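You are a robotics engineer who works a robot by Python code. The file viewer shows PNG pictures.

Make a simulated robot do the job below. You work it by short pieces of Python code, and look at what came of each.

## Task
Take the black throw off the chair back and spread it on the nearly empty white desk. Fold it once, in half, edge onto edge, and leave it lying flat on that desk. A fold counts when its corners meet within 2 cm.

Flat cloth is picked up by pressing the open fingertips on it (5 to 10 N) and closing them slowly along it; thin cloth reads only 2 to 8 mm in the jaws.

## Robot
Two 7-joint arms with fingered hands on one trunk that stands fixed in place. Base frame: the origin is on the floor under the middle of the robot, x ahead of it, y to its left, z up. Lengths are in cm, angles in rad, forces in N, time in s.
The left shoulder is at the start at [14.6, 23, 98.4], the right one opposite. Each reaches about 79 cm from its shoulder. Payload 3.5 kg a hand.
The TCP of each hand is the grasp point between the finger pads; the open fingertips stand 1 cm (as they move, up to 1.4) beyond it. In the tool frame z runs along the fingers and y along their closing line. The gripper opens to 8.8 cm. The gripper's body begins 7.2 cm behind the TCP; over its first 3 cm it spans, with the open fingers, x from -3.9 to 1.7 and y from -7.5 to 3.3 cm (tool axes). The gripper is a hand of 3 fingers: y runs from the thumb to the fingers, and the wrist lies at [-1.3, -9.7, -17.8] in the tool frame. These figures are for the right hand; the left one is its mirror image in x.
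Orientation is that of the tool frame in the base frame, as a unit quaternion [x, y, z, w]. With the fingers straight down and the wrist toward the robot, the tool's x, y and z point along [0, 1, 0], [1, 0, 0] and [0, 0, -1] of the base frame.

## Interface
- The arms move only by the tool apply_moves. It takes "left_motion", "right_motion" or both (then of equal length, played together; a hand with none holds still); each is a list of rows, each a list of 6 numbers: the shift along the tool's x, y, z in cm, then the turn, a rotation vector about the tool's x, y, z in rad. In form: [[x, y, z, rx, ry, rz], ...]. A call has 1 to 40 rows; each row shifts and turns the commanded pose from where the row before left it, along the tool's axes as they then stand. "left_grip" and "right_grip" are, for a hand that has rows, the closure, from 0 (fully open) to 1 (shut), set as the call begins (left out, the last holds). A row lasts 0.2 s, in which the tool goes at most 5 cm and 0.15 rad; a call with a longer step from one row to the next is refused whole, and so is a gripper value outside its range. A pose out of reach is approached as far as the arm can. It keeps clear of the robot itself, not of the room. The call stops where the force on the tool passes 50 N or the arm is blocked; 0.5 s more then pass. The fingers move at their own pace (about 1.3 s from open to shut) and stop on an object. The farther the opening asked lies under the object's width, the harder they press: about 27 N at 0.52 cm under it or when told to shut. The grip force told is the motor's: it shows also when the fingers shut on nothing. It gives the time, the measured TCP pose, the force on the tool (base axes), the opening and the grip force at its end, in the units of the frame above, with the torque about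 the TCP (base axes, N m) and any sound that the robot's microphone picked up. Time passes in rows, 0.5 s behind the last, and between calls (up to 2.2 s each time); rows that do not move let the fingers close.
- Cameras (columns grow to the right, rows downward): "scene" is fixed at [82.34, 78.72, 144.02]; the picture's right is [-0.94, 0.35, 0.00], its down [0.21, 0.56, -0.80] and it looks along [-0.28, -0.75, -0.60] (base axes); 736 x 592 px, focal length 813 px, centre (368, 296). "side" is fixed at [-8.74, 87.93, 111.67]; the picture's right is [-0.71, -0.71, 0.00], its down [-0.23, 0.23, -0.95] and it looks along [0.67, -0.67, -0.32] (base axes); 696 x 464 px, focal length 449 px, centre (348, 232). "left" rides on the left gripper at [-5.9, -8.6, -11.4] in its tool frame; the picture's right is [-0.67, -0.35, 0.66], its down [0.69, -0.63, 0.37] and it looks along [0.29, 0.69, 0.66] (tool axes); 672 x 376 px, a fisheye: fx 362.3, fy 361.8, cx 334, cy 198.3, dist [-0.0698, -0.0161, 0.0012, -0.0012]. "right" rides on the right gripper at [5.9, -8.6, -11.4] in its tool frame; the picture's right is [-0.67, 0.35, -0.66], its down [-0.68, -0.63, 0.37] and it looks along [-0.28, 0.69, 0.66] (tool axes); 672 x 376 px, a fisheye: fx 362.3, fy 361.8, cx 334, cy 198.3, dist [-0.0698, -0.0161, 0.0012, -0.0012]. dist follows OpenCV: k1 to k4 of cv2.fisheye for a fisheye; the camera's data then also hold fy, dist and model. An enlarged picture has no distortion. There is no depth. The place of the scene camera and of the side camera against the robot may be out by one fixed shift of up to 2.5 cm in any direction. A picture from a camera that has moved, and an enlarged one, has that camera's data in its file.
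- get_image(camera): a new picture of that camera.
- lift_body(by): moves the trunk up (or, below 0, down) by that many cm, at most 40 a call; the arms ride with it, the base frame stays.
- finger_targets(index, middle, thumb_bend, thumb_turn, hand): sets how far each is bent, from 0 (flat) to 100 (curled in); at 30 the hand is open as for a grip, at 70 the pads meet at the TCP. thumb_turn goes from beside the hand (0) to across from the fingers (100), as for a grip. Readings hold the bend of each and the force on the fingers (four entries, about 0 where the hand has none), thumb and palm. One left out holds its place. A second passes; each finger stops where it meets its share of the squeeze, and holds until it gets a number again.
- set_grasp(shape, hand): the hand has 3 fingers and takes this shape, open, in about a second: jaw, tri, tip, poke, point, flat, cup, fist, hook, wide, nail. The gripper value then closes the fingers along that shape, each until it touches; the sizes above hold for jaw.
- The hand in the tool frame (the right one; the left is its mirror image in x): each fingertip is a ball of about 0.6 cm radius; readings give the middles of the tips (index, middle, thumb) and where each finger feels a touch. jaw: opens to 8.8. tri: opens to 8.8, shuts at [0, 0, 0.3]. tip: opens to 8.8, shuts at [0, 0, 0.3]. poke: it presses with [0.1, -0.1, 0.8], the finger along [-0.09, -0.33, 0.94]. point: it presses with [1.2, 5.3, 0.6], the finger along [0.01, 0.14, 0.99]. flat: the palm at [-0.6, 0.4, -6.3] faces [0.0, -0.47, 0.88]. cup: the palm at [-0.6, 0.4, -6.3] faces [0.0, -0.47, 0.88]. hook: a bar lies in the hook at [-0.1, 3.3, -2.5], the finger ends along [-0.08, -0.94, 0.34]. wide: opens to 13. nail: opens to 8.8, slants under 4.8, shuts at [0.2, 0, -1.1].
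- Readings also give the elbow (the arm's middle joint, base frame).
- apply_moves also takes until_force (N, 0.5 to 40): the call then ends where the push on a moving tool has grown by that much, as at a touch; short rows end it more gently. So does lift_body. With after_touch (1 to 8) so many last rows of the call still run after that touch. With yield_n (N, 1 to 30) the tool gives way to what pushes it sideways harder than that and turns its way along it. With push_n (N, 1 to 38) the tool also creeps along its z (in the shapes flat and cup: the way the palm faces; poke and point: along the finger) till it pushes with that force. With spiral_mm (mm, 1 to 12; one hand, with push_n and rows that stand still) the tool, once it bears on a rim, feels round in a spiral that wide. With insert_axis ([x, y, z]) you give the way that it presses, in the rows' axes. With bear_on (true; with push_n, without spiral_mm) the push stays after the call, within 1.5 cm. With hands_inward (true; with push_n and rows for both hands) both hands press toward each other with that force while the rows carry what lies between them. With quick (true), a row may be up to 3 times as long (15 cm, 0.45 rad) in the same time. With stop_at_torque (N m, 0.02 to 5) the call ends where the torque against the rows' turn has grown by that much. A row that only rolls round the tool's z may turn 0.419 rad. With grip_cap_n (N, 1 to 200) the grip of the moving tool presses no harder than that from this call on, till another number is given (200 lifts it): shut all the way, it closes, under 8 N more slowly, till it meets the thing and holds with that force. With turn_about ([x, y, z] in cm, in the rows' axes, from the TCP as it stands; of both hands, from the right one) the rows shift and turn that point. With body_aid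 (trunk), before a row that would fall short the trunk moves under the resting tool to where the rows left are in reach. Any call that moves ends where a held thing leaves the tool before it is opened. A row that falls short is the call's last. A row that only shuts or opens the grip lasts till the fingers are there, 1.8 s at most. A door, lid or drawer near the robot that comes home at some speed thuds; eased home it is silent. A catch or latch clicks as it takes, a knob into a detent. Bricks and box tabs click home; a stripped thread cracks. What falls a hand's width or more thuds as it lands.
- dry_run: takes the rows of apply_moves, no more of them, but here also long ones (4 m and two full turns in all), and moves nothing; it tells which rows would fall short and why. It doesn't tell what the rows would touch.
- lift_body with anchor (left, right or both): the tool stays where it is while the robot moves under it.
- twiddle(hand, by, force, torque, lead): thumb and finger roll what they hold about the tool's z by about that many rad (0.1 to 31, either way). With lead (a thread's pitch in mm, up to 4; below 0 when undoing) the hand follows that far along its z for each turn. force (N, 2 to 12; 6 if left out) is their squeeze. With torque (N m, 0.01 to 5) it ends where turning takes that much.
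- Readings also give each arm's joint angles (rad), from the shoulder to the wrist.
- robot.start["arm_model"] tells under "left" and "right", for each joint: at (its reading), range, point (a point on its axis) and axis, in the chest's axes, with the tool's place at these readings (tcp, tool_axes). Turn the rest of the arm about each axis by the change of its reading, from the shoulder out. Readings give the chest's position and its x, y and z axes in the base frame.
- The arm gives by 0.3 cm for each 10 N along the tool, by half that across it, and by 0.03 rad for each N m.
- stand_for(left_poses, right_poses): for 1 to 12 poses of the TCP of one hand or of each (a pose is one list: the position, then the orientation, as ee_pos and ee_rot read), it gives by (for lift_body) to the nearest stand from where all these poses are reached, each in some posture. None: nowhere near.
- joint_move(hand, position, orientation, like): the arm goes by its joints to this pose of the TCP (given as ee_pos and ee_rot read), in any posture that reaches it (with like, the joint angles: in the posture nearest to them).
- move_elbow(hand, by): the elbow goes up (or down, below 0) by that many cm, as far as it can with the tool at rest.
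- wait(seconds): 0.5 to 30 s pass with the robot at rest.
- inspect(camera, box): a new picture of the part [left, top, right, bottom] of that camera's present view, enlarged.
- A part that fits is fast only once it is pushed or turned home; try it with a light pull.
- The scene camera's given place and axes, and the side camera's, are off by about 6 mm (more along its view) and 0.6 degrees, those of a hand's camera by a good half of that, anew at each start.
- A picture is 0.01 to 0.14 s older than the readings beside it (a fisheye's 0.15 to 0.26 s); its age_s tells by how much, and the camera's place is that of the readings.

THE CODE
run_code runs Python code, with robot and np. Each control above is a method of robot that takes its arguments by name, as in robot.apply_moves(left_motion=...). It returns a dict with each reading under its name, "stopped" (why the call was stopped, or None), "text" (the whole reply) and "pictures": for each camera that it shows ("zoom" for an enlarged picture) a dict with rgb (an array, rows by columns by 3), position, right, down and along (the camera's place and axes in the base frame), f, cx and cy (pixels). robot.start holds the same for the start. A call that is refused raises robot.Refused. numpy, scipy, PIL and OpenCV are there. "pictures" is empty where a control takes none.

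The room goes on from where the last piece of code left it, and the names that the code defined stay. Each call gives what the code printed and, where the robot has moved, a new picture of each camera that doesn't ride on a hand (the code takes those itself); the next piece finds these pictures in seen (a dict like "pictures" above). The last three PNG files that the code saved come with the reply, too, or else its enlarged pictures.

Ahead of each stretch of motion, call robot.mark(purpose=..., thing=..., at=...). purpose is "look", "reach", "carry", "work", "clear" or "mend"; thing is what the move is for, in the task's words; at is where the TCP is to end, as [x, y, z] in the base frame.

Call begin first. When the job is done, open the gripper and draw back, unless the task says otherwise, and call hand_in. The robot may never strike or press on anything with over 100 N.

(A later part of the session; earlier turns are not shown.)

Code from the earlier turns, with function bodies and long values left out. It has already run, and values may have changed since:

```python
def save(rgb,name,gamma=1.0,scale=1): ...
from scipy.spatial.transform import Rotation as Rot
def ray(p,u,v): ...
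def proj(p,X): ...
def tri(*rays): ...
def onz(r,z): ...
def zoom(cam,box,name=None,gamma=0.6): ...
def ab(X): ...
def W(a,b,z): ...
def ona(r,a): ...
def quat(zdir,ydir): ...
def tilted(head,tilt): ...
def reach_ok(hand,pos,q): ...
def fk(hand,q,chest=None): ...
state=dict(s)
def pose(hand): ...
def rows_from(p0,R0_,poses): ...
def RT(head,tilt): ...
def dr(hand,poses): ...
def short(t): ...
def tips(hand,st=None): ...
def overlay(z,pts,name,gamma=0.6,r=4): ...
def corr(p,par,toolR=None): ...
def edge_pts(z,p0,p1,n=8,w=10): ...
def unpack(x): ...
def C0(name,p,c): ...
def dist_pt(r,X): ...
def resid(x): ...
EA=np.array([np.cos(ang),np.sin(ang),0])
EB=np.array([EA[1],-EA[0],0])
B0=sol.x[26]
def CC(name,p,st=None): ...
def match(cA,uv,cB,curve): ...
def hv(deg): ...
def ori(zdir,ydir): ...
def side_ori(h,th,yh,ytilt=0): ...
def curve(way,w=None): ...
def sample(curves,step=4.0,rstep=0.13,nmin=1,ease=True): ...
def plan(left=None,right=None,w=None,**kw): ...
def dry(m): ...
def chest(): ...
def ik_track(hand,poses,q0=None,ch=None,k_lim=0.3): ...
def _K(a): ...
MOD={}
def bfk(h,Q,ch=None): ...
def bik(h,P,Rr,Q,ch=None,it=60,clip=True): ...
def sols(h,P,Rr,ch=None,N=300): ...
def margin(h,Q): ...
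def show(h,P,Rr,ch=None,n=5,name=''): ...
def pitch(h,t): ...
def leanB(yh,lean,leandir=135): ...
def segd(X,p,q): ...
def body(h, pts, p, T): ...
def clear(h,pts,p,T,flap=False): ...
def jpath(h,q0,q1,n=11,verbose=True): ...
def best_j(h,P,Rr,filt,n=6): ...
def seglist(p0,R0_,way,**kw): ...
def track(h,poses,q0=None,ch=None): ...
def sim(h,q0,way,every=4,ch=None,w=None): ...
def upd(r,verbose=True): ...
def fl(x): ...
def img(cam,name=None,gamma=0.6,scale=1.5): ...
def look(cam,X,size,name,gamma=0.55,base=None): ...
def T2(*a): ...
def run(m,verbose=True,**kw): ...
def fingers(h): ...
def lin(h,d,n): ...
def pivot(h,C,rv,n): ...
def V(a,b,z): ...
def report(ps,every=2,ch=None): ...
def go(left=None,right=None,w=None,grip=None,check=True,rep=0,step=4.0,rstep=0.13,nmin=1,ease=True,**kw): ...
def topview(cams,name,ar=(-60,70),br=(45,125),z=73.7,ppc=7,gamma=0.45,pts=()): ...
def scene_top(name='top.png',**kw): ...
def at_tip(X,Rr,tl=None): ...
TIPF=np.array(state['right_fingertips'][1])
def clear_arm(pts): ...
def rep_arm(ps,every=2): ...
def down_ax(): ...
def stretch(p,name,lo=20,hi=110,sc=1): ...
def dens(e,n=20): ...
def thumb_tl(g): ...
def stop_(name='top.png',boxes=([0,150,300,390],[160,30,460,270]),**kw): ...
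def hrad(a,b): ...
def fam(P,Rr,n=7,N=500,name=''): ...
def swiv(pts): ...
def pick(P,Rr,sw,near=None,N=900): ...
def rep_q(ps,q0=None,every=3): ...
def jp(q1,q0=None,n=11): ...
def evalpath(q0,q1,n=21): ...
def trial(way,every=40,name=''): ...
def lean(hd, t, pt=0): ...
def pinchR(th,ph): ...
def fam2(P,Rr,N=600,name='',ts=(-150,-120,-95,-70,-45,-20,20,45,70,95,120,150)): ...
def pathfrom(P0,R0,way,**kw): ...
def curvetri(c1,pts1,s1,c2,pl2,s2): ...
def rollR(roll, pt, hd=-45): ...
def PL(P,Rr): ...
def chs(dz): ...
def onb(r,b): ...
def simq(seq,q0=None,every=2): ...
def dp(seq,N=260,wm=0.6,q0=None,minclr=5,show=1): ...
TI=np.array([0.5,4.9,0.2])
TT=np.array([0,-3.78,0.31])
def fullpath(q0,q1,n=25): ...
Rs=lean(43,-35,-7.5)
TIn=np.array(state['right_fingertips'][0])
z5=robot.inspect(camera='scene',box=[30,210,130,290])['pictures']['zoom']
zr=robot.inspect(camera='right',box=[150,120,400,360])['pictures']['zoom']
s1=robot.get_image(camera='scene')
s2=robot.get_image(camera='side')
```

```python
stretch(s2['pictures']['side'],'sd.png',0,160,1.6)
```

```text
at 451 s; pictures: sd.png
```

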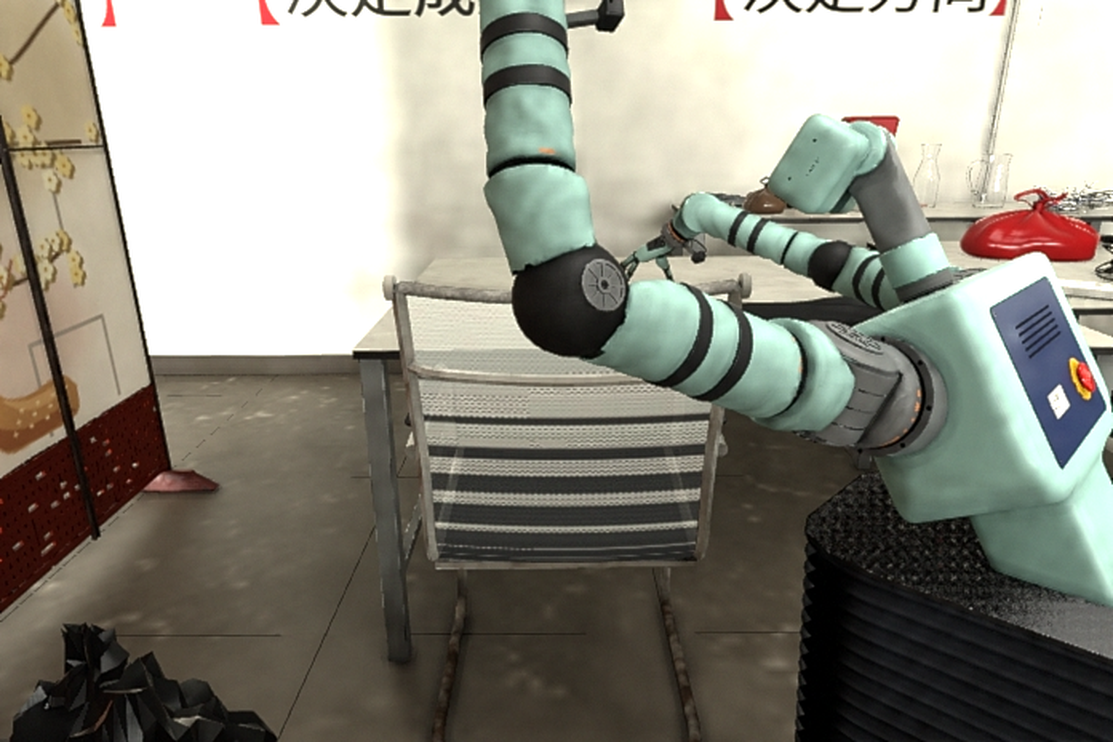

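```python
print(TT,TI,TIPF); print(MOD['right']['rg'])
RC=pitch(-55,45)
print('axes ab', [np.round([v@EA,v@EB,v[2]],2) for v in RC.as_matrix().T])
for nm,X in [('under',W(-26.7,58.5,70.8)),('up',W(-26.7,58.5,74.2)),('pre',W(-26,55,80))]:
    P,Rr=at_tip(X,RC,TT); fam2(P,Rr,name=nm)
```

```text
[ 0.   -3.78  0.31] [0.5 4.9 0.2] [-0.94  8.96 -1.77]
[[-1.152  2.967]
 [-0.401  2.566]
 [-2.566  2.566]
 [ 0.035  2.513]
 [-2.862  2.862]
 [-2.862  2.862]
 [-3.002  3.002]]
axes ab [array([0.98, 0.17, 0.  ]), array([-0.12,  0.7 ,  0.71]), array([-0.12,  0.7 , -0.71])]
under [-27.1  60.9  73.7] 380
   sw-149 [ 0.95  0.4   2.2   2.47  1.49 -2.14 -0.04] el [-4. 45. 60.] wr [-25.  42.  79.] m 0.04 desk 9.8
   sw-119 [ 1.32  0.72  2.33  2.45  1.66 -2.74 -0.04] el [-1. 55. 70.] wr [-25.  42.  79.] m 0.06 desk -0.1
   sw -42 [ 2.82  1.48  1.78  2.39  0.44 -2.52 -1.65] el [-13.  55. 102.] wr [-25.  42.  79.] m 0.12 desk 13.5
   sw  69 [-1.12  0.54  0.87  2.46 -0.38 -0.81  2.29] el [-35.  18.  92.] wr [-25.  42.  79.] m 0.03 desk 14.1
   sw  94 [-0.82  0.3   1.01  2.47  0.03 -0.63  1.56] el [-32.  14.  81.] wr [-25.  42.  79.] m 0.04 desk 14.1
   sw 117 [-0.49  0.13  1.22  2.48  0.59 -0.7   0.84] el [-28.  14.  71.] wr [-25.  42.  79.] m 0.03 desk 14.1
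   sw 146 [-0.02  0.04  1.56  2.49  1.05 -1.06  0.32] el [-20.  20.  61.] wr [-25.  42.  79.] m 0.02 desk 14.1
   sw -61 [-0.84  2.55 -1.    2.47  0.87 -2.68 -1.16] el [-7. 57. 95.] wr [-25.  42.  79.] m 0.02 desk 12.0
   sw -46 [-0.44  2.45 -1.25  2.48  0.52 -2.48 -1.57] el [-10.  55. 100.] wr [-25.  42.  79.] m 0.03 desk 13.4
   sw -20 [ 0.43  2.44 -1.88  2.48 -0.04 -2.06 -2.22] el [-18.  48. 106.] wr [-25.  42.  79.] m 0.03 desk 14.1
   sw-114 [1.37 0.77 2.34 2.45 2.27 2.86 0.54] el [-1. 56. 72.] wr [-25.  42.  79.] m 0.0 desk -1.2
   sw -49 [ 2.61  1.45  1.93  2.4   1.53  2.65 -0.52] el [-11.  57. 100.] wr [-25.  42.  79.] m 0.11 desk 13.0
   sw  70 [-1.12  0.54  0.87  2.46  2.35  0.81 -1.28] el [-35.  18.  92.] wr [-25.  42.  79.] m 0.03 desk 14.1
   sw  94 [-0.81  0.3   1.02  2.47  2.86  0.63 -1.92] el [-32.  14.  81.] wr [-25.  42.  79.] m 0.0 desk 14.1
   sw 120 [-0.44  0.12  1.25  2.48 -2.86  0.73 -2.75] el [-27.  14.  70.] wr [-25.  42.  79.] m 0.0 desk 14.1
   sw 148 [ 0.01  0.04  1.58  2.49 -2.65  1.08  2.86] el [-19.  21.  61.] wr [-25.  42.  79.] m 0.02 desk 14.1
   sw -63 [-0.89  2.57 -0.97  2.47  1.76  2.7  -0.27] el [-6. 57. 95.] wr [-25.  42.  79.] m 0.0 desk 11.7
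   sw -46 [-0.44  2.45 -1.25  2.48  1.71  2.48 -0.38] el [-10.  55. 100.] wr [-25.  42.  79.] m 0.03 desk 13.4
   sw -19 [ 0.44  2.45 -1.89  2.48  1.71  2.06 -0.47] el [-18.  48. 107.] wr [-25.  42.  79.] m 0.03 desk 14.1
up [-27.1  60.9  77.1] 296
   sw-150 [ 0.9   0.49  2.13  2.5   1.52 -2.27  0.15] el [-7. 46. 61.] wr [-25.  42.  83.] m 0.02 desk 8.6
   sw-123 [ 1.27  0.75  2.22  2.48  1.74 -2.86  0.21] el [-3. 55. 70.] wr [-25.  42.  83.] m 0.0 desk -0.2
   sw -62 [ 2.37  1.3   1.93  2.44  0.87 -2.86 -0.99] el [-7. 58. 98.] wr [-25.  42.  83.] m 0.0 desk 13.8
   sw -45 [ 2.85  1.37  1.66  2.43  0.38 -2.48 -1.59] el [-11.  55. 104.] wr [-25.  42.  83.] m 0.08 desk 15.2
   sw  73 [-1.15  0.49  1.01  2.5  -0.21 -0.74  2.16] el [-34.  16.  93.] wr [-25.  42.  83.] m 0.0 desk 15.3
   sw  96 [-0.83  0.31  1.15  2.51  0.28 -0.67  1.43] el [-33.  14.  82.] wr [-25.  42.  83.] m 0.01 desk 15.3
   sw 120 [-0.47  0.18  1.35  2.51  0.77 -0.83  0.83] el [-29.  16.  71.] wr [-25.  42.  83.] m 0.0 desk 15.3
   sw 158 [ 0.13  0.16  1.73  2.51  1.21 -1.36  0.37] el [-20.  26.  60.] wr [-25.  42.  83.] m 0.0 desk 15.3
   sw -44 [-0.28  2.54 -1.47  2.51  0.31 -2.35 -1.64] el [ -9.  53. 104.] wr [-25.  42.  83.] m 0.0 desk 15.3
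   sw -24 [ 0.27  2.57 -1.82  2.51 -0.07 -2.02 -2.11] el [-14.  47. 109.] wr [-25.  42.  83.] m 0.0 desk 15.3
   sw-142 [1.   0.56 2.17 2.49 2.86 2.42 1.44] el [-5. 49. 63.] wr [-25.  42.  83.] m 0.0 desk 5.7
   sw-123 [1.27 0.75 2.22 2.48 2.29 2.86 0.76] el [-3. 55. 70.] wr [-25.  42.  83.] m 0.0 desk -0.2
   sw -62 [ 2.37  1.3   1.93  2.44  1.42  2.86 -0.44] el [-7. 58. 98.] wr [-25.  42.  83.] m 0.0 desk 13.8
   sw -42 [ 2.95  1.37  1.61  2.43  1.6   2.42 -0.39] el [-11.  54. 105.] wr [-25.  42.  83.] m 0.02 desk 15.3
   sw  73 [-1.15  0.49  1.01  2.5   2.55  0.74 -1.36] el [-34.  16.  93.] wr [-25.  42.  83.] m 0.0 desk 15.3
   sw  87 [-0.96  0.38  1.09  2.5   2.86  0.67 -1.76] el [-34.  14.  86.] wr [-25.  42.  83.] m 0.0 desk 15.3
   sw 120 [-0.47  0.18  1.35  2.51 -2.8   0.83 -2.75] el [-29.  16.  71.] wr [-25.  42.  83.] m 0.0 desk 15.3
   sw 153 [ 0.06  0.15  1.69  2.51 -2.69  1.29  2.82] el [-21.  24.  60.] wr [-25.  42.  83.] m 0.0 desk 15.3
   sw -45 [-0.3   2.54 -1.46  2.51  1.71  2.36 -0.24] el [ -9.  53. 103.] wr [-25.  42.  83.] m 0.0 desk 15.2
   sw -24 [ 0.28  2.57 -1.82  2.51  1.73  2.02 -0.31] el [-14.  47. 109.] wr [-25.  42.  83.] m 0.0 desk 15.3
pre [-26.4  57.4  82.9] 0
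at 451 s; pictures: none, as the robot has not moved
```

```python
q0=np.array(state['right_joint angles'])
like=np.array([-0.87,0.42,1.25,2.37,1.02,-0.63,0.82])
p_,T_,pts_,_=bfk('right',like[None]);print(ab(p_[0]),[np.round([v@EA,v@EB,v[2]],2) for v in T_[0].T])
for hd,pt in [(-45,45),(-45,35),(-40,40),(-50,35),(-45,25)]:
    Rr=pitch(hd,pt)
    for X in [W(-27,55.5,78),W(-27,55,71),W(-26.7,58.5,74.2)]:
        P,_=at_tip(X,Rr,TT)
        try:
            q=pick(P,Rr,95,near=like,N=400);print(hd,pt,ab(X),q.round(2),fullpath(q0,q))
        except Exception as e: print(hd,pt,ab(X),'none')
```

```text
[-26.7  61.7  74.9] [array([ 1.  , -0.  , -0.01]), array([0.  , 0.87, 0.5 ]), array([-0.  ,  0.5 , -0.87])]
-45 45 [-27.   55.5  78. ] [-0.9   0.18  1.32  2.48  0.92 -0.35  0.75] {'dev': np.float64(30.2), 'zmin': np.float64(51.3), 'zmax': np.float64(81.1), 'amin': np.float64(-27.0), 'arm': -5.0, 'L': np.float64(110.4)}
-45 45 [-27.  55.  71.] [-0.84  0.12  1.07  2.44  0.47 -0.22  0.89] {'dev': np.float64(32.0), 'zmin': np.float64(47.6), 'zmax': np.float64(81.1), 'amin': np.float64(-27.0), 'arm': -5.0, 'L': np.float64(109.8)}
-45 45 [-26.7  58.5  74.2] [-0.85  0.29  1.17  2.42  0.46 -0.35  1.09] {'dev': np.float64(30.6), 'zmin': np.float64(49.3), 'zmax': np.float64(81.1), 'amin': np.float64(-26.7), 'arm': -5.0, 'L': np.float64(106.4)}
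-45 35 [-27.   55.5  78. ] [-0.99  0.28  1.39  2.45  1.19 -0.52  0.71] {'dev': np.float64(30.5), 'zmin': np.float64(50.7), 'zmax': np.float64(81.1), 'amin': np.float64(-27.1), 'arm': -5.0, 'L': np.float64(108.9)}
-45 35 [-27.  55.  71.] [-0.86  0.21  1.16  2.44  0.93 -0.45  0.67] {'dev': np.float64(30.9), 'zmin': np.float64(48.5), 'zmax': np.float64(81.1), 'amin': np.float64(-27.0), 'arm': -5.0, 'L': np.float64(107.0)}
-45 35 [-26.7  58.5  74.2] [-0.9   0.38  1.25  2.39  0.89 -0.53  0.89] {'dev': np.float64(30.1), 'zmin': np.float64(49.7), 'zmax': np.float64(81.1), 'amin': np.float64(-26.7), 'arm': -5.0, 'L': np.float64(104.2)}
-40 40 [-27.   55.5  78. ] [-0.95  0.23  1.35  2.42  1.39 -0.37  0.35] {'dev': np.float64(30.1), 'zmin': np.float64(51.5), 'zmax': np.float64(81.1), 'amin': np.float64(-26.8), 'arm': -5.0, 'L': np.float64(109.1)}
-40 40 [-27.  55.  71.] [-0.91  0.2   1.1   2.39  1.07 -0.2   0.36] {'dev': np.float64(32.0), 'zmin': np.float64(47.8), 'zmax': np.float64(81.1), 'amin': np.float64(-26.8), 'arm': -5.0, 'L': np.float64(108.8)}
-40 40 [-26.7  58.5  74.2] [-0.88  0.33  1.22  2.36  1.   -0.34  0.61] {'dev': np.float64(30.0), 'zmin': np.float64(50.0), 'zmax': np.float64(81.1), 'amin': np.float64(-26.5), 'arm': -5.0, 'L': np.float64(105.0)}
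-50 35 [-27.   55.5  78. ] [-0.95  0.29  1.4   2.49  1.04 -0.65  0.94] {'dev': np.float64(30.1), 'zmin': np.float64(51.1), 'zmax': np.float64(81.1), 'amin': np.float64(-27.3), 'arm': -5.0, 'L': np.float64(108.2)}
-50 35 [-27.  55.  71.] [-0.84  0.21  1.17  2.48  0.75 -0.57  0.91] {'dev': np.float64(30.7), 'zmin': np.float64(48.6), 'zmax': np.float64(81.1), 'amin': np.float64(-27.3), 'arm': -5.0, 'L': np.float64(106.8)}
-50 35 [-26.7  58.5  74.2] [-0.82  0.37  1.28  2.44  0.85 -0.71  1.  ] {'dev': np.float64(28.7), 'zmin': np.float64(51.1), 'zmax': np.float64(81.1), 'amin': np.float64(-27.0), 'arm': -5.0, 'L': np.float64(102.5)}
-45 25 [-27.   55.5  78. ] [-0.92  0.38  1.5   2.39  1.49 -0.85  0.67] {'dev': np.float64(28.1), 'zmin': np.float64(52.9), 'zmax': np.float64(81.1), 'amin': np.float64(-27.0), 'arm': -5.0, 'L': np.float64(103.6)}
-45 25 [-27.  55.  71.] [-0.88  0.32  1.24  2.41  1.18 -0.68  0.67] {'dev': np.float64(29.8), 'zmin': np.float64(49.0), 'zmax': np.float64(81.1), 'amin': np.float64(-27.0), 'arm': -5.0, 'L': np.float64(103.9)}
-45 25 [-26.7  58.5  74.2] [-0.89  0.48  1.34  2.35  1.24 -0.76  0.79] {'dev': np.float64(28.6), 'zmin': np.float64(50.8), 'zmax': np.float64(81.1), 'amin': np.float64(-26.7), 'arm': -5.0, 'L': np.float64(100.8)}
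at 451 s; pictures: none, as the robot has not moved
```

```python
def fam3(P,Rr,N=900,name='',cond=lambda Q:Q[:,0]>0.9):
    Q,pts=sols('right',P,Rr,N=N);k=(Q[:,5]<0)&cond(Q);Q=Q[k];pts=pts[k];print(name,ab(P),len(Q))
    if not len(Q): return
    sw=np.array([swiv(p) for p in pts])
    for t in range(-165,180,20):
        j=np.argmin(abs(sw-t))
        if abs(sw[j]-t)<10: print('   sw%4.0f'%sw[j],Q[j].round(2),'el',ab(pts[j,3]).round(0),'wr',ab(pts[j,5]).round(0),'m',margin('right',Q[j]).min().round(2),'desk',clear_arm(pts[j]),fullpath(q0,Q[j]) if name.startswith('pre') else '')
Rg=pitch(-45,40)
fam3(*at_tip(W(-27,55.5,78),Rg,TT),name='pre',cond=lambda Q:(Q[:,0]>0.9)&(Q[:,1]<1.2))
fam3(*at_tip(W(-26.7,58.5,74.2),Rg,TT),name='grasp',cond=lambda Q:(Q[:,0]>0.9)&(Q[:,1]<1.2))
fam3(W(-35,70,88),pitch(-60,40),name='mid',cond=lambda Q:(Q[:,0]>0.9)&(Q[:,1]<1.2))
fam3(W(-47.8,90,75.6),pitch(-85,35),name='end',cond=lambda Q:(Q[:,0]>0.9)&(Q[:,1]<1.2))
fam3(W(-47.8,90,75.6),pitch(-85,35),name='end',cond=lambda Q:(Q[:,0]<0.9)&(Q[:,1]<1.2))
```

```text
pre [-27.   58.2  80.7] 0
grasp [-26.7  61.2  76.9] 24
   sw-144 [ 0.92  0.65  2.16  2.39  2.   -2.84  0.54] el [-9. 49. 64.] wr [-28.  42.  84.] m 0.02 desk 5.5 
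mid [-35.  70.  88.] 114
   sw-146 [ 0.91  1.01  1.85  2.03  1.06 -2.25  0.19] el [-14.  54.  72.] wr [-31.  52.  95.] m 0.48 desk 0.5 
   sw-125 [ 1.3   1.09  1.81  2.02  0.85 -2.32 -0.1 ] el [-9. 58. 78.] wr [-31.  52.  95.] m 0.49 desk -0.3 
   sw-105 [ 1.69  1.15  1.73  2.02  0.58 -2.26 -0.46] el [-6. 60. 86.] wr [-31.  52.  95.] m 0.5 desk 6.7 
   sw -84 [ 2.14  1.18  1.62  2.01  0.25 -2.08 -0.88] el [-4. 59. 94.] wr [-31.  52.  95.] m 0.5 desk 15.1 
   sw -65 [ 2.54  1.18  1.51  2.01 -0.02 -1.86 -1.24] el [ -4.  57. 102.] wr [-31.  52.  95.] m 0.43 desk 18.0 
   sw -45 [ 2.97  1.15  1.4   2.02 -0.26 -1.6  -1.61] el [ -6.  52. 109.] wr [-31.  52.  95.] m 0.0 desk 18.0 
end [-47.8  90.   75.6] 0
end [-47.8  90.   75.6] 22
   sw-166 [ 0.73  1.2   1.66  0.8  -0.03 -0.8   0.18] el [-20.  54.  77.] wr [-37.  75.  85.] m 0.77 desk -0.3 
   sw 175 [ 0.54  1.2   1.5   0.8   0.12 -0.82  0.4 ] el [-22.  52.  77.] wr [-37.  75.  85.] m 0.77 desk 0.1
at 451 s; pictures: none, as the robot has not moved
```

```python
def legscore(qa,qb,n=21):
    Q=np.linspace(qa,qb,n);p,T,pts,_=bfk('right',Q);dev=segd(p,p[0],p[-1])
    tipz=np.minimum((p+T@np.array([0,5,0.3]))[:,2],(p+T@np.array([0,-5,0.3]))[:,2])
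    cam=p+T@np.array([5.9,-8.6,-11.4])
    arm=min(clear_arm(x) for x in pts)
    sink=min(p[0,2],p[-1,2])-p[:,2].min()
    return dict(dev=dev.max(),sink=sink,tipz=tipz[1:].min(),camz=cam[:,2].min(),arm=arm,bmin=(p@EB).min(),wb=(pts[:,5]@EB).min(),L=np.linalg.norm(np.diff(p,axis=0),axis=1).sum(),zmax=p[:,2].max())
Rp=pitch(-46,25);Pp=W(-27,60,83)
qp=pick(Pp,Rp,105,near=like);print(qp.round(2))
res=[]
for a_ in (-5,5,15):
  for b_ in (58,66):
    for z_ in (90,100):
      for hd,pt in ((-30,30),(-45,50),(-20,60),(-30,75)):
        Q,pts=sols('right',W(a_,b_,z_),pitch(hd,pt),N=60)
        k=(Q[:,5]<0)&(Q[:,1]<1.5)&(Q[:,0]<1.5)&(Q[:,0]>-0.6)
        for q in Q[k][:8]:
            if margin('right',q).min()<0.05: continue
            s1_=legscore(q0,q,13)
            if s1_['arm']<5 or s1_['dev']>17 or s1_['sink']>0.5: continue
            s2_=legscore(q,qp,13)
            if s2_['arm']<5 or s2_['dev']>17 or s2_['sink']>1.5: continue
            res.append((s1_['L']+s2_['L']+8*(np.abs(q-q0).sum()+np.abs(q-qp).sum()),a_,b_,z_,hd,pt,q,s1_,s2_))
res.sort(key=lambda r:r[0]);print(len(res))
for r in res[:6]:
    print(r[:6],r[6].round(2));print('   ',{k:round(float(v),1) for k,v in r[7].items()});print('   ',{k:round(float(v),1) for k,v in r[8].items()})
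```

```text
[-0.8   0.47  1.66  2.35  1.61 -1.11  0.75]
0
at 451 s; pictures: none, as the robot has not moved
```

```python
print(robot.dry_run(right_motion=plan(right=[(W(10,62,92),pitch(-20,30)),(Pp,Rp)])[0]['right_motion'][:40])['text'])
for way in ([(W(10,62,92),pitch(-10,20)),(Pp,Rp)],[(W(15,60,98),pitch(-20,50)),(W(-5,55,95),pitch(-35,50)),(Pp,Rp)]):
    m,ps=plan(right=way);rep_q(ps,every=3);print()
fam2(W(5,60,95),pitch(-30,40),N=400,ts=(-170,-150,-120,-95,-70,95,120,150,170))
```

```text
right hand would fall short: row 12, 13, 14, 15, 16, 18 (row 12: joint 4 at its end (1 is at the shoulder); short by 0.7 cm and 0.017 rad; another posture of the arm reaches the last pose; with body_aid the robot looks for a place from which the rows are in reach)
right fingertips at the last pose, as now bent (base frame): [[26.9, -64.3, 84.6], [26.0, -65.4, 84.6], [20.3, -58.1, 80.5]]
2 [30.5 80.2 84.7] el [-3. 60. 90.] sw106 [ 1.78  1.3  -0.76  1.38  1.52 -1.37  0.23] e0.0 desk 10.5 chair 19.3
5 [23.2 73.4 88.7] el [-13.  58.  93.] sw98 [ 1.7   1.63 -0.7   1.83  1.62 -1.43  0.74] e0.0 desk 14.1 chair 22.2
8 [15.2 66.3 91.4] el [-22.  50.  99.] sw85 [ 1.65  2.08 -0.65  2.18  1.76 -1.29  1.14] e0.0 desk 21.2 chair 26.5
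11 [ 6.9 60.  91.9] el [-29.  38. 101.] sw79 [ 1.79  2.56 -0.76  2.47  1.88 -1.13  1.31] e0.0 desk 27.9 chair 29.9
14 [-3.7 57.5 90.5] el [-31.  40.  90.] sw117 [ 2.5   2.57 -1.11  2.51  2.05 -1.7   1.36] e4.8 desk 20.5 chair 34.7
17 [-14.8  57.9  87.7] el [-29.  44.  84.] sw145 [ 2.97  2.57 -1.26  2.51  2.18 -2.28  1.32] e10.9 desk 13.8 chair 36.8
20 [-24.4  59.4  84.2] el [-29.  44.  84.] sw144 [ 2.97  2.57 -1.27  2.51  1.99 -2.16  1.02] e21.1 desk 13.8 chair 36.8
21 [-27.  60.  83.] el [-29.  44.  84.] sw144 [ 2.97  2.57 -1.28  2.51  1.92 -2.11  0.94] e24.3 desk 13.8 chair 36.8

2 [33.6 81.3 85.5] el [-1. 60. 89.] sw108 [ 1.81  1.22 -0.78  1.31  1.41 -1.27  0.16] e0.0 desk 10.1 chair 20.0
5 [29.7 75.9 90.6] el [-8. 60. 91.] sw103 [ 1.75  1.44 -0.72  1.72  1.33 -1.33  0.64] e0.0 desk 12.0 chair 21.8
8 [24.6 70.  94.9] el [-14.  58.  94.] sw97 [ 1.71  1.67 -0.63  2.08  1.27 -1.45  1.17] e0.0 desk 14.8 chair 25.3
11 [18.8 63.8 97.5] el [-19.  54.  97.] sw88 [ 1.71  1.91 -0.56  2.41  1.3  -1.65  1.74] e0.0 desk 18.6 chair 24.0
14 [11.7 57.8 97.8] el [-26.  46. 100.] sw82 [ 1.76  2.27 -0.47  2.51  1.5  -1.75  2.15] e6.7 desk 24.5 chair 22.5
17 [ 0.6 55.3 96.2] el [-32.  40.  90.] sw125 [ 2.49  2.57 -0.95  2.51  1.66 -1.68  1.76] e10.4 desk 21.0 chair 28.4
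20 [-8.8 55.1 93.8] el [-29.  44.  84.] sw155 [ 2.97  2.57 -1.12  2.51  1.98 -2.11  1.51] e8.7 desk 14.2 chair 35.5
23 [-16.8  56.2  90. ] el [-29.  44.  84.] sw154 [ 2.97  2.57 -1.13  2.51  2.08 -2.17  1.27] e13.4 desk 14.2 chair 36.9
26 [-23.5  58.3  85.7] el [-29.  44.  84.] sw148 [ 2.97  2.57 -1.21  2.51  2.01 -2.16  1.05] e20.1 desk 14.0 chair 36.8
28 [-27.  60.  83.] el [-29.  44.  84.] sw144 [ 2.97  2.57 -1.28  2.51  1.92 -2.11  0.94] e24.3 desk 13.8 chair 36.8

 [ 5. 60. 95.] 0
at 451 s; pictures: scene, side
```

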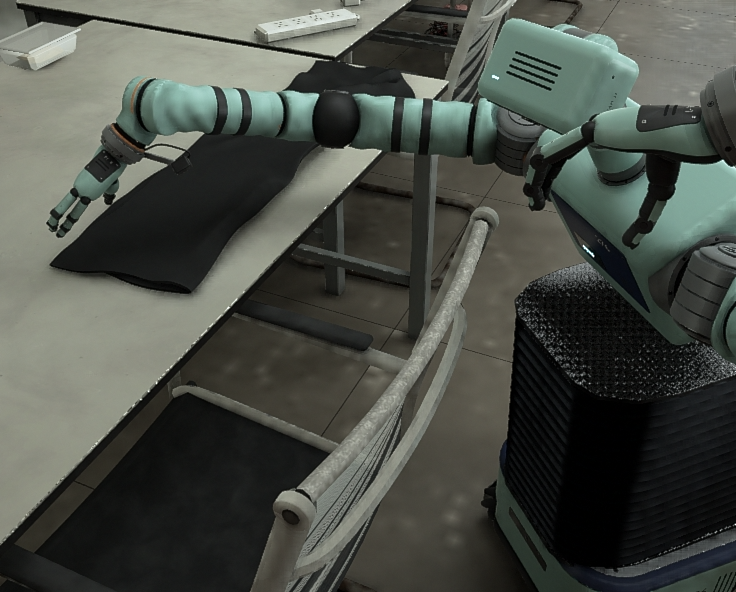

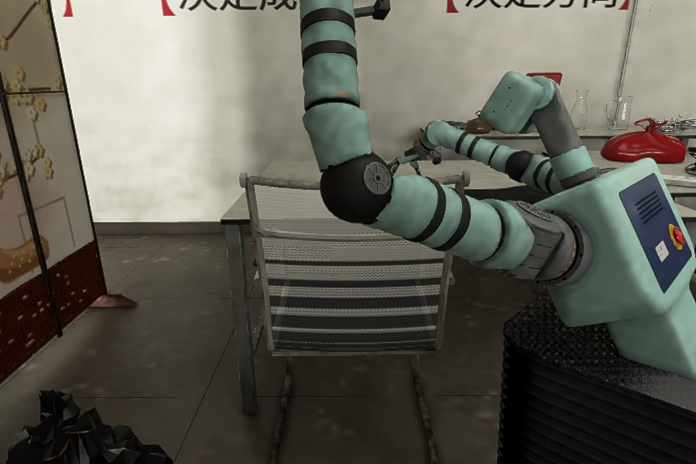

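```python
rg=MOD['right']['rg']
def armclr(pts):
    ts1=np.linspace(0.5,1,4);ts2=np.linspace(0.1,1,10)
    C=np.concatenate([pts[:,1,None]+(pts[:,3]-pts[:,1])[:,None]*ts1[None,:,None],pts[:,3,None]+(pts[:,5]-pts[:,3])[:,None]*ts2[None,:,None]],1)
    return (np.hypot(np.maximum(0,B0-C@EB),np.maximum(0,C[...,2]-74))-5).min(1)
def leg(qa,qb,n=15):
    Q=np.linspace(qa,qb,n);p,T,pts,_=bfk('right',Q);dev=segd(p,p[0],p[-1])
    tipz=np.minimum((p+T@np.array([0,5,0.3]))[:,2],(p+T@np.array([0,-5,0.3]))[:,2])
    cam=p+T@np.array([5.9,-8.6,-11.4])
    dT=np.einsum('nij,nij->n',T[1:],T[:-1]);rot=np.arccos(np.clip((dT-1)/2,-1,1)).sum()
    return dict(dev=dev.max(),sink=min(p[0,2],p[-1,2])-p[:,2].min(),tipz=tipz[1:].min(),camz=cam[:,2].min(),arm=armclr(pts).min(),bmin=(p@EB).min(),L=np.linalg.norm(np.diff(p,axis=0),axis=1).sum(),zmax=p[:,2].max(),rot=rot)
def cost2(qs,qa,qb):
    Qs=[qa]+list(qs.reshape(-1,7))+[qb];c=0
    for u,v in zip(Qs[:-1],Qs[1:]):
        s=leg(u,v)
        c+=s['L']+10*s['rot']+5*np.abs(u-v).max()+20*max(0,7-s['arm'])+10*max(0,s['dev']-12)+20*max(0,s['sink']-1)+20*max(0,80.5-s['tipz'])+20*max(0,83-s['camz'])+10*max(0,56-s['bmin'])
    for q in qs.reshape(-1,7): c+=300*np.maximum(0,0.08-margin('right',q)).sum()
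    return c
from scipy.optimize import minimize
best=[]
for x0 in ([1.7,2.2,-0.65,2.2,1.76,-1.29,1.14],[-0.6,1.45,1.6,1.8,1.6,-1.4,0.7],[0.5,1.5,0.5,1.9,1.6,-1.3,0.7],[1.7,1.6,-0.7,1.8,1.6,-1.4,0.7]):
    r=minimize(cost2,np.array(x0,float),args=(q0,qp),method='Powell',options=dict(maxfev=2500,xtol=1e-2,ftol=1e-3))
    best.append((r.fun,r.x));print(round(r.fun,1),r.x.round(2),ab(bfk('right',r.x[None])[0][0]))
    for u,v in((q0,r.x),(r.x,qp)):print('    ',{k:round(float(w_),1) for k,w_ in leg(u,v,25).items()})
```

```text
240.2 [ 0.74  1.93  0.46  2.2   1.62 -0.99  1.59] [25.2 56.  99.2]
     {'dev': 12.1, 'sink': 0.0, 'tipz': 80.3, 'camz': 87.4, 'arm': 6.9, 'bmin': 56.0, 'L': 46.8, 'zmax': 100.5, 'rot': 1.3}
     {'dev': 12.5, 'sink': 2.6, 'tipz': 78.1, 'camz': 88.5, 'arm': 7.0, 'bmin': 56.0, 'L': 62.6, 'zmax': 99.2, 'rot': 1.3}
199.6 [ 0.51  1.82  1.17  2.34  1.81 -1.78  1.11] [ 12.7  56.  105.5]
     {'dev': 12.0, 'sink': 0.1, 'tipz': 80.4, 'camz': 87.4, 'arm': 5.5, 'bmin': 56.0, 'L': 53.6, 'zmax': 105.7, 'rot': 1.1}
     {'dev': 12.1, 'sink': 1.0, 'tipz': 79.6, 'camz': 89.2, 'arm': 8.7, 'bmin': 56.0, 'L': 54.0, 'zmax': 105.5, 'rot': 1.3}
207.1 [ 0.59  1.79  1.05  2.28  1.67 -1.53  1.22] [ 15.4  56.  107.8]
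     {'dev': 12.0, 'sink': 0.0, 'tipz': 80.5, 'camz': 87.4, 'arm': 5.7, 'bmin': 56.0, 'L': 53.4, 'zmax': 107.9, 'rot': 1.2}
     {'dev': 13.0, 'sink': 1.0, 'tipz': 79.6, 'camz': 89.2, 'arm': 7.7, 'bmin': 56.0, 'L': 58.0, 'zmax': 107.8, 'rot': 1.2}
235.4 [ 0.74  1.92  0.54  2.14  1.83 -1.07  1.21] [ 23.5  56.  100.4]
     {'dev': 12.0, 'sink': 0.0, 'tipz': 80.4, 'camz': 87.4, 'arm': 7.0, 'bmin': 56.0, 'L': 47.5, 'zmax': 101.4, 'rot': 1.1}
     {'dev': 12.8, 'sink': 2.6, 'tipz': 78.1, 'camz': 88.4, 'arm': 7.0, 'bmin': 56.0, 'L': 61.9, 'zmax': 100.4, 'rot': 1.4}
at 451 s; pictures: none, as the robot has not moved
```

```python
cs=CC('scene',seen['scene']);cd=CC('side',seen['side'])
H_=T2(ray(cs,560,78),ray(cd,517,101));print(H_)
HEAD=np.array(H_[0] if isinstance(H_,tuple) else H_);print(ab(HEAD))
def headclr(qa,qb,n=15):
    Q=np.linspace(qa,qb,n);p,T,pts,_=bfk('right',Q)
    cam=p+T@np.array([5.9,-8.6,-11.4])
    C=np.concatenate([pts[:,3,None]+(pts[:,5]-pts[:,3])[:,None]*np.linspace(0,1,6)[None,:,None],p[:,None],cam[:,None],((p+pts[:,5])/2)[:,None]],1)
    return np.linalg.norm(C-HEAD,axis=2).min()
for f,x in best: print(round(f),headclr(q0,x).round(1),headclr(x,qp).round(1),'wrist',ab(bfk('right',x[None])[2][0,5]))
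```

```text
(array([ 23.9,  20.9, 108.3]), [0.03, 0.03])
[ 31.7   2.2 108.3]
240 46.4 46.4 wrist [  7.3  50.2 106.8]
200 47.1 47.1 wrist [ -0.4  41.6 111.2]
207 46.7 46.7 wrist [ -0.4  43.8 111.5]
235 47.0 47.0 wrist [  6.1  50.6 109.4]
at 451 s; pictures: none, as the robot has not moved
```

```python
HEAD=W(23.9,20.9,108.3)
qm=best[1][1];print(headclr(q0,qm).round(1),headclr(qm,qp).round(1))
jp(qm,q0,9);print();jp(qp,qm,9)
Rg=pitch(-48,38)
way=[at_tip(W(-27,55,75),pitch(-47,33),TT),at_tip(W(-27,56,71),Rg,TT),at_tip(W(-26.7,58.5,71),Rg,TT),at_tip(W(-26.7,58.5,74.2),Rg,TT),(W(-27,62,79),Rg),(W(-35,70,88),pitch(-62,38)),(W(-46,85,82),pitch(-80,36)),(W(-47.8,90,75.6),pitch(-88,34))]
ps=pathfrom(Pp,Rp,way);_=rep_q(ps,q0=qp,every=2)
```

```text
27.4 27.4
   [36.1 85.7 81.1] dev 0.0 wr [27. 76. 97.] el [ 6. 59. 89.] sw113 desk 9.8 chair 18.5
   [32.5 85.1 81.6] dev 2.7 wr [22. 77. 97.] el [ 1. 60. 86.] sw121 desk 7.4 chair 19.8
   [27.7 84.5 84.5] dev 5.8 wr [16. 76. 99.] el [-4. 60. 85.] sw126 desk 6.0 chair 21.5
   [22.4 83.1 88.8] dev 9.2 wr [  9.  74. 102.] el [-8. 60. 84.] sw130 desk 5.5 chair 25.2
   [17.5 80.3 93.9] dev 11.5 wr [  4.  70. 105.] el [-13.  59.  85.] sw131 desk 6.2 chair 29.9
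   [13.8 75.8 98.9] dev 11.9 wr [  0.  64. 109.] el [-16.  57.  87.] sw132 desk 7.9 chair 34.4
   [ 12.   69.9 103. ] dev 9.8 wr [ -1.  57. 112.] el [-19.  56.  89.] sw130 desk 10.5 chair 35.3
   [ 11.8  63.  105.3] dev 5.7 wr [ -1.  49. 112.] el [-21.  54.  92.] sw125 desk 13.7 chair 32.9
   [ 12.7  56.  105.5] dev 0.0 wr [ -0.  42. 111.] el [-21.  53.  95.] sw115 desk 17.0 chair 28.0

   [ 12.7  56.  105.5] dev 0.0 wr [ -0.  42. 111.] el [-21.  53.  95.] sw115 desk 17.0 chair 28.0
   [ 11.4  59.3 101. ] dev 4.4 wr [ -2.  46. 108.] el [-23.  53.  90.] sw123 desk 12.3 chair 30.1
   [ 8.9 62.1 96.5] dev 8.0 wr [ -5.  50. 105.] el [-25.  52.  85.] sw126 desk 9.2 chair 32.9
   [ 5.1 64.4 92.2] dev 10.6 wr [ -8.  52. 102.] el [-28.  48.  82.] sw127 desk 9.0 chair 33.5
   [ 0.1 65.9 88.2] dev 12.0 wr [-12.  53.  98.] el [-31.  44.  79.] sw126 desk 12.0 chair 34.2
   [-5.9 66.3 84.9] dev 11.8 wr [-16.  53.  96.] el [-34.  38.  78.] sw123 desk 14.7 chair 37.4
   [-12.8  65.5  82.7] dev 9.8 wr [-21.  51.  94.] el [-35.  31.  79.] sw119 desk 16.6 chair 40.3
   [-20.   63.4  82. ] dev 5.8 wr [-25.  48.  94.] el [-36.  25.  81.] sw114 desk 18.4 chair 40.4
   [-27.  60.  83.] dev 0.0 wr [-28.  44.  95.] el [-35.  18.  84.] sw108 desk 21.5 chair 40.0
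1 [-27.1  58.2  79.1] el [-32.  15.  77.] sw116 [-0.62  0.27  1.57  2.45  1.45 -1.05  0.62] e0.0 desk 19.6 chair 39.5
3 [-27.1  58.6  73.7] el [-26.  14.  69.] sw126 [-0.39  0.09  1.46  2.46  1.25 -0.93  0.38] e0.0 desk 16.4 chair 37.9
5 [-26.8  61.3  76.3] el [-29.  18.  70.] sw127 [-0.37  0.23  1.49  2.44  1.21 -1.02  0.53] e0.0 desk 15.1 chair 38.5
7 [-28.4  63.4  82.1] el [-33.  22.  74.] sw125 [-0.46  0.43  1.6   2.38  1.24 -1.14  0.77] e0.0 desk 17.1 chair 39.6
9 [-32.5  67.5  87. ] el [-35.  26.  78.] sw123 [-0.52  0.65  1.67  2.18  1.22 -1.23  0.9 ] e0.0 desk 18.4 chair 40.3
11 [-36.8  71.9  87.8] el [-35.  31.  80.] sw123 [-0.5   0.8   1.63  1.96  1.11 -1.24  0.93] e0.0 desk 16.4 chair 40.4
13 [-41.   77.2  86.2] el [-35.  35.  80.] sw123 [-0.43  0.94  1.54  1.69  0.96 -1.18  0.92] e0.0 desk 12.7 chair 40.2
15 [-44.4  82.3  83.7] el [-33.  40.  81.] sw123 [-0.34  1.08  1.43  1.4   0.8  -1.08  0.93] e0.0 desk 9.3 chair 39.8
17 [-46.5  86.1  81.1] el [-31.  44.  81.] sw122 [-0.23  1.2   1.3   1.14  0.67 -0.98  0.97] e0.0 desk 6.9 chair 39.3
19 [-47.5  88.9  77.4] el [-29.  47.  82.] sw120 [-0.08  1.3   1.11  0.89  0.55 -0.88  1.04] e0.0 desk 4.7 chair 38.6
20 [-47.8  90.   75.6] el [-28.  49.  82.] sw119 [ 0.01  1.34  1.01  0.76  0.5  -0.83  1.07] e0.0 desk 4.0 chair 38.1
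at 451 s; pictures: none, as the robot has not moved
```

```python
zD=robot.inspect(camera='scene',box=[30,210,130,290])['pictures']['zoom'];stretch(zD,'d0.png',10,120,1.3)
zL=robot.inspect(camera='scene',box=[30,170,250,330])['pictures']['zoom'];stretch(zL,'d1.png',10,70,1.4)
h_=robot.get_image(camera='right')['pictures']['right'];stretch(h_,'d2.png',10,140,1.7)
```

```text
at 451 s; pictures: d0.png, d1.png, d2.png
```

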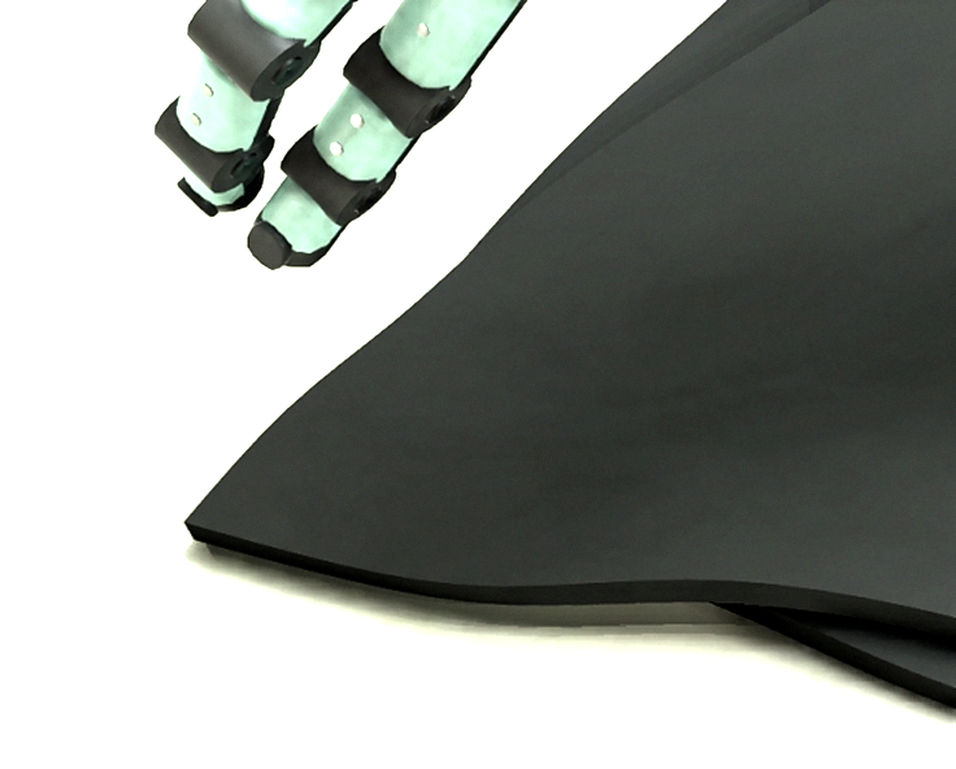

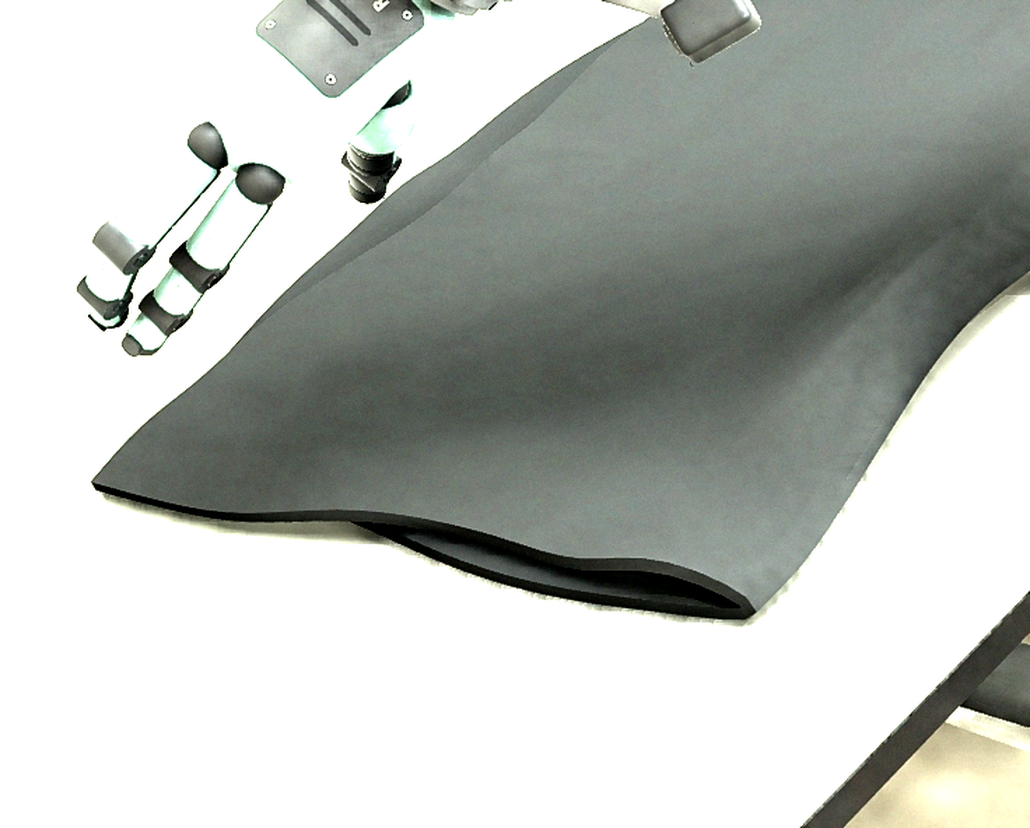

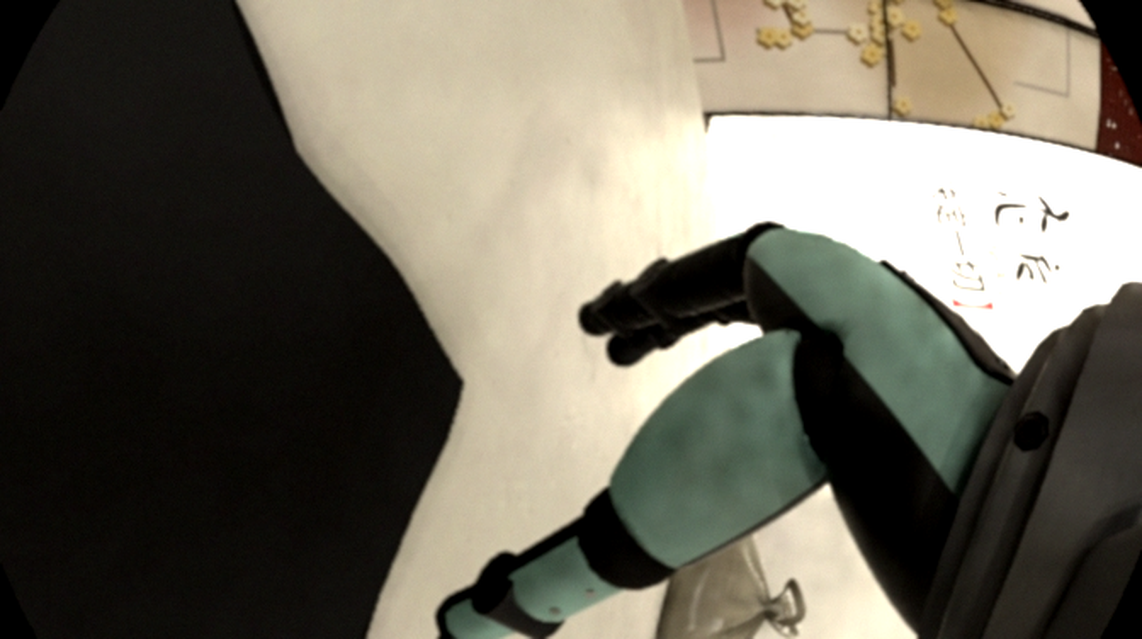

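```python
pm,Tm,_,_=bfk('right',qm[None])
robot.mark(purpose='reach',thing='black throw, last corner',at=list(map(float,Pp)))
r=robot.joint_move(hand='right',position=list(map(float,pm[0])),orientation=list(map(float,Rot.from_matrix(Tm[0]).as_quat())),like=list(map(float,qm)))
upd(r);print(r['text'][:300]);qn=np.array(state['right_joint angles']);print(qn.round(2),qm.round(2))
s=leg(qn,qp,25);print({k:round(float(v),1) for k,v in s.items()})
if r['stopped'] is None and np.abs(qn-qm).max()<0.25 and s['arm']>6 and s['tipz']>78.5:
    r=robot.joint_move(hand='right',position=list(map(float,Pp)),orientation=list(map(float,Rp.as_quat())),like=list(map(float,qp)))
    upd(r);print(r['text'][:300]);print(np.round(state['right_joint angles'],2),ab(state['right_elbow']))
h_=robot.get_image(camera='right')['pictures']['right'];stretch(h_,'d2.png',10,140,1.7)
```

```text
stopped: None t 454.4
left [ 58.5  10.8 112. ] F [0.4, 0.3, 0.4] w 6.29 gf 0.1 q [ 2.43  1.72 -0.68  1.45  2.85 -2.19  0.75] elb [ 54.8 -14.8 100.4]
right [ 12.7  56.1 105.3] F [0.2, -0.3, -0.2] w 8.3 gf 0.1 q [ 0.56  1.81  1.14  2.34  1.82 -1.79  1.12] elb [-20.8  52.9  94.6]
time_s: 454.4
left_ee_pos: [49.02, 33.79, 111.95]
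left_ee_rot: [0.903, 0.403, 0.051, 0.137]
left_ft_force: [0.4, 0.3, 0.4]
left_torque: [-0.02, 0.03, 0.0]
left_grip_width: 6.29
left_grip_force: 0.1
left_shape: jaw
left_bend: [42.0, 42.0, 42.0, 99.0]
left_finger forces: [0.1, 0.0, 0.0, 0.0, 0.1, 0.0]
[ 0.56  1.81  1.14  2.34  1.82 -1.79  1.12] [ 0.51  1.82  1.17  2.34  1.81 -1.78  1.11]
{'dev': 12.3, 'sink': 1.1, 'tipz': 79.6, 'camz': 89.2, 'arm': 8.4, 'bmin': 55.7, 'L': 54.1, 'zmax': 105.6, 'rot': 1.4}
stopped: None t 456.7
left [ 58.6  10.8 111.9] F [0.0, -0.3, -0.1] w 6.29 gf 0.0 q [ 2.43  1.72 -0.68  1.45  2.85 -2.18  0.74] elb [ 54.8 -14.8 100.4]
right [-27.   60.   82.9] F [0.9, 0.5, 0.0] w 8.3 gf 0.0 q [-0.85  0.46  1.64  2.35  1.6  -1.04  0.73] elb [-34.9  17.2  85.5]
time_s: 456.7
left_ee_pos: [49.03, 33.8, 111.9]
left_ee_rot: [0.903, 0.403, 0.051, 0.136]
left_ft_force: [0.0, -0.3, -0.1]
left_torque: [-0.01, 0.0, 0.05]
left_grip_width: 6.29
left_grip_force: 0.0
left_shape: jaw
left_bend: [42.0, 42.0, 42.0, 99.0]
left_finger forces: [0.1, 0.0, 0.0, 0.1, 0.0, 0.1]
[-0.85  0.46  1.64  2.35  1.6  -1.04  0.73] [-34.9  17.2  85.5]
at 457 s; pictures: scene, side, d2.png
```

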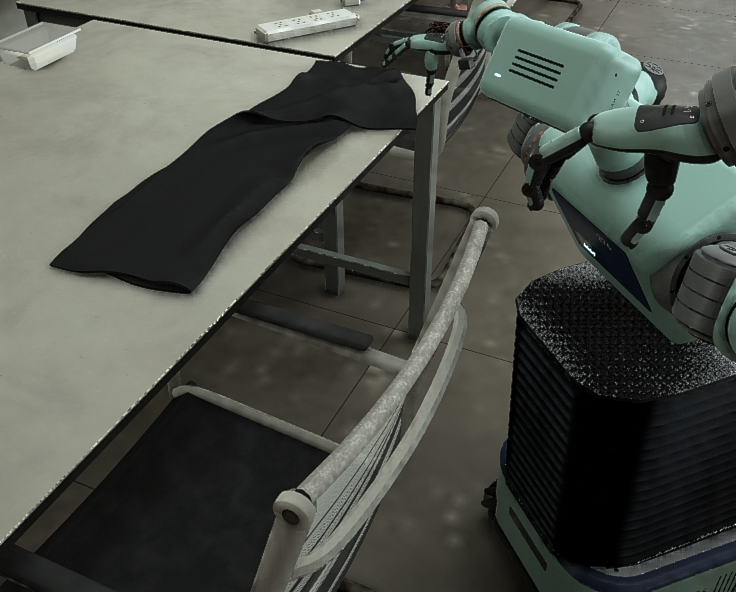

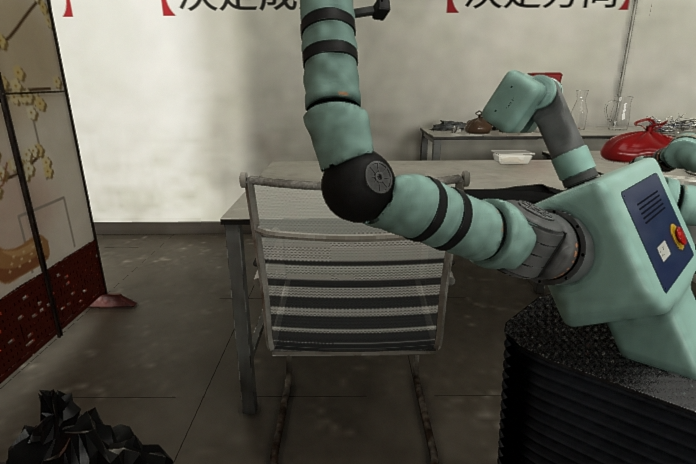

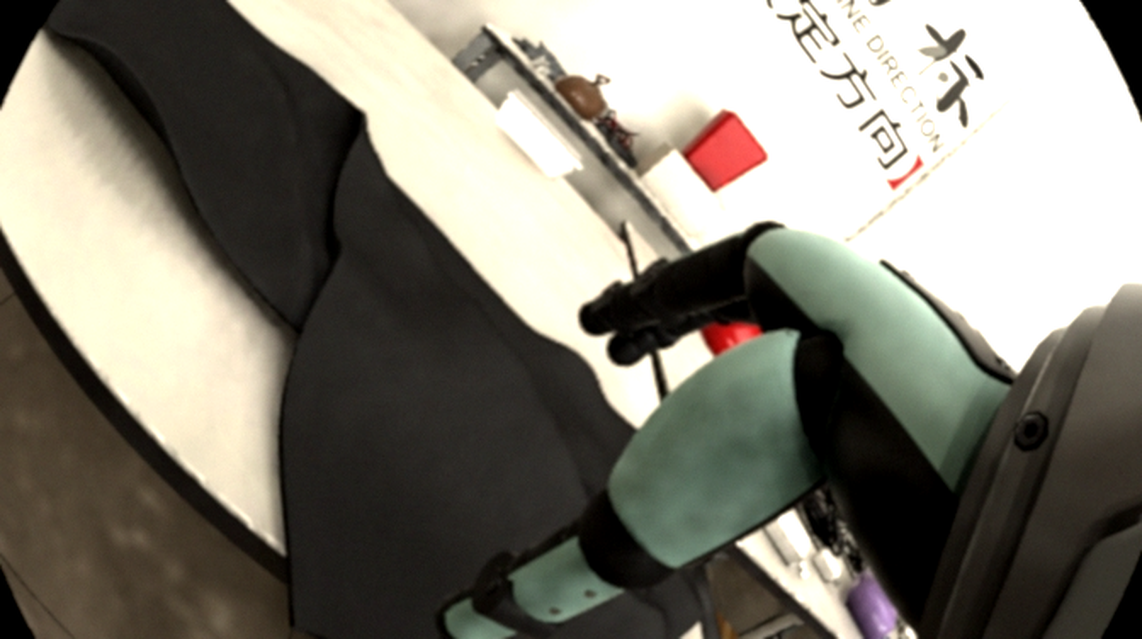

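```python
zC=robot.inspect(camera='scene',box=[230,30,450,206])['pictures']['zoom'];stretch(zC,'c0.png',10,90,1.5)
zC2=robot.inspect(camera='scene',box=[360,80,460,160])['pictures']['zoom'];stretch(zC2,'c1.png',10,120,1.3)
hC=robot.get_image(camera='right')['pictures']['right'];stretch(hC,'c2.png',10,90,1.7)
chC=CC('right',hC)
```

```text
at 457 s; pictures: c0.png, c1.png, c2.png
```

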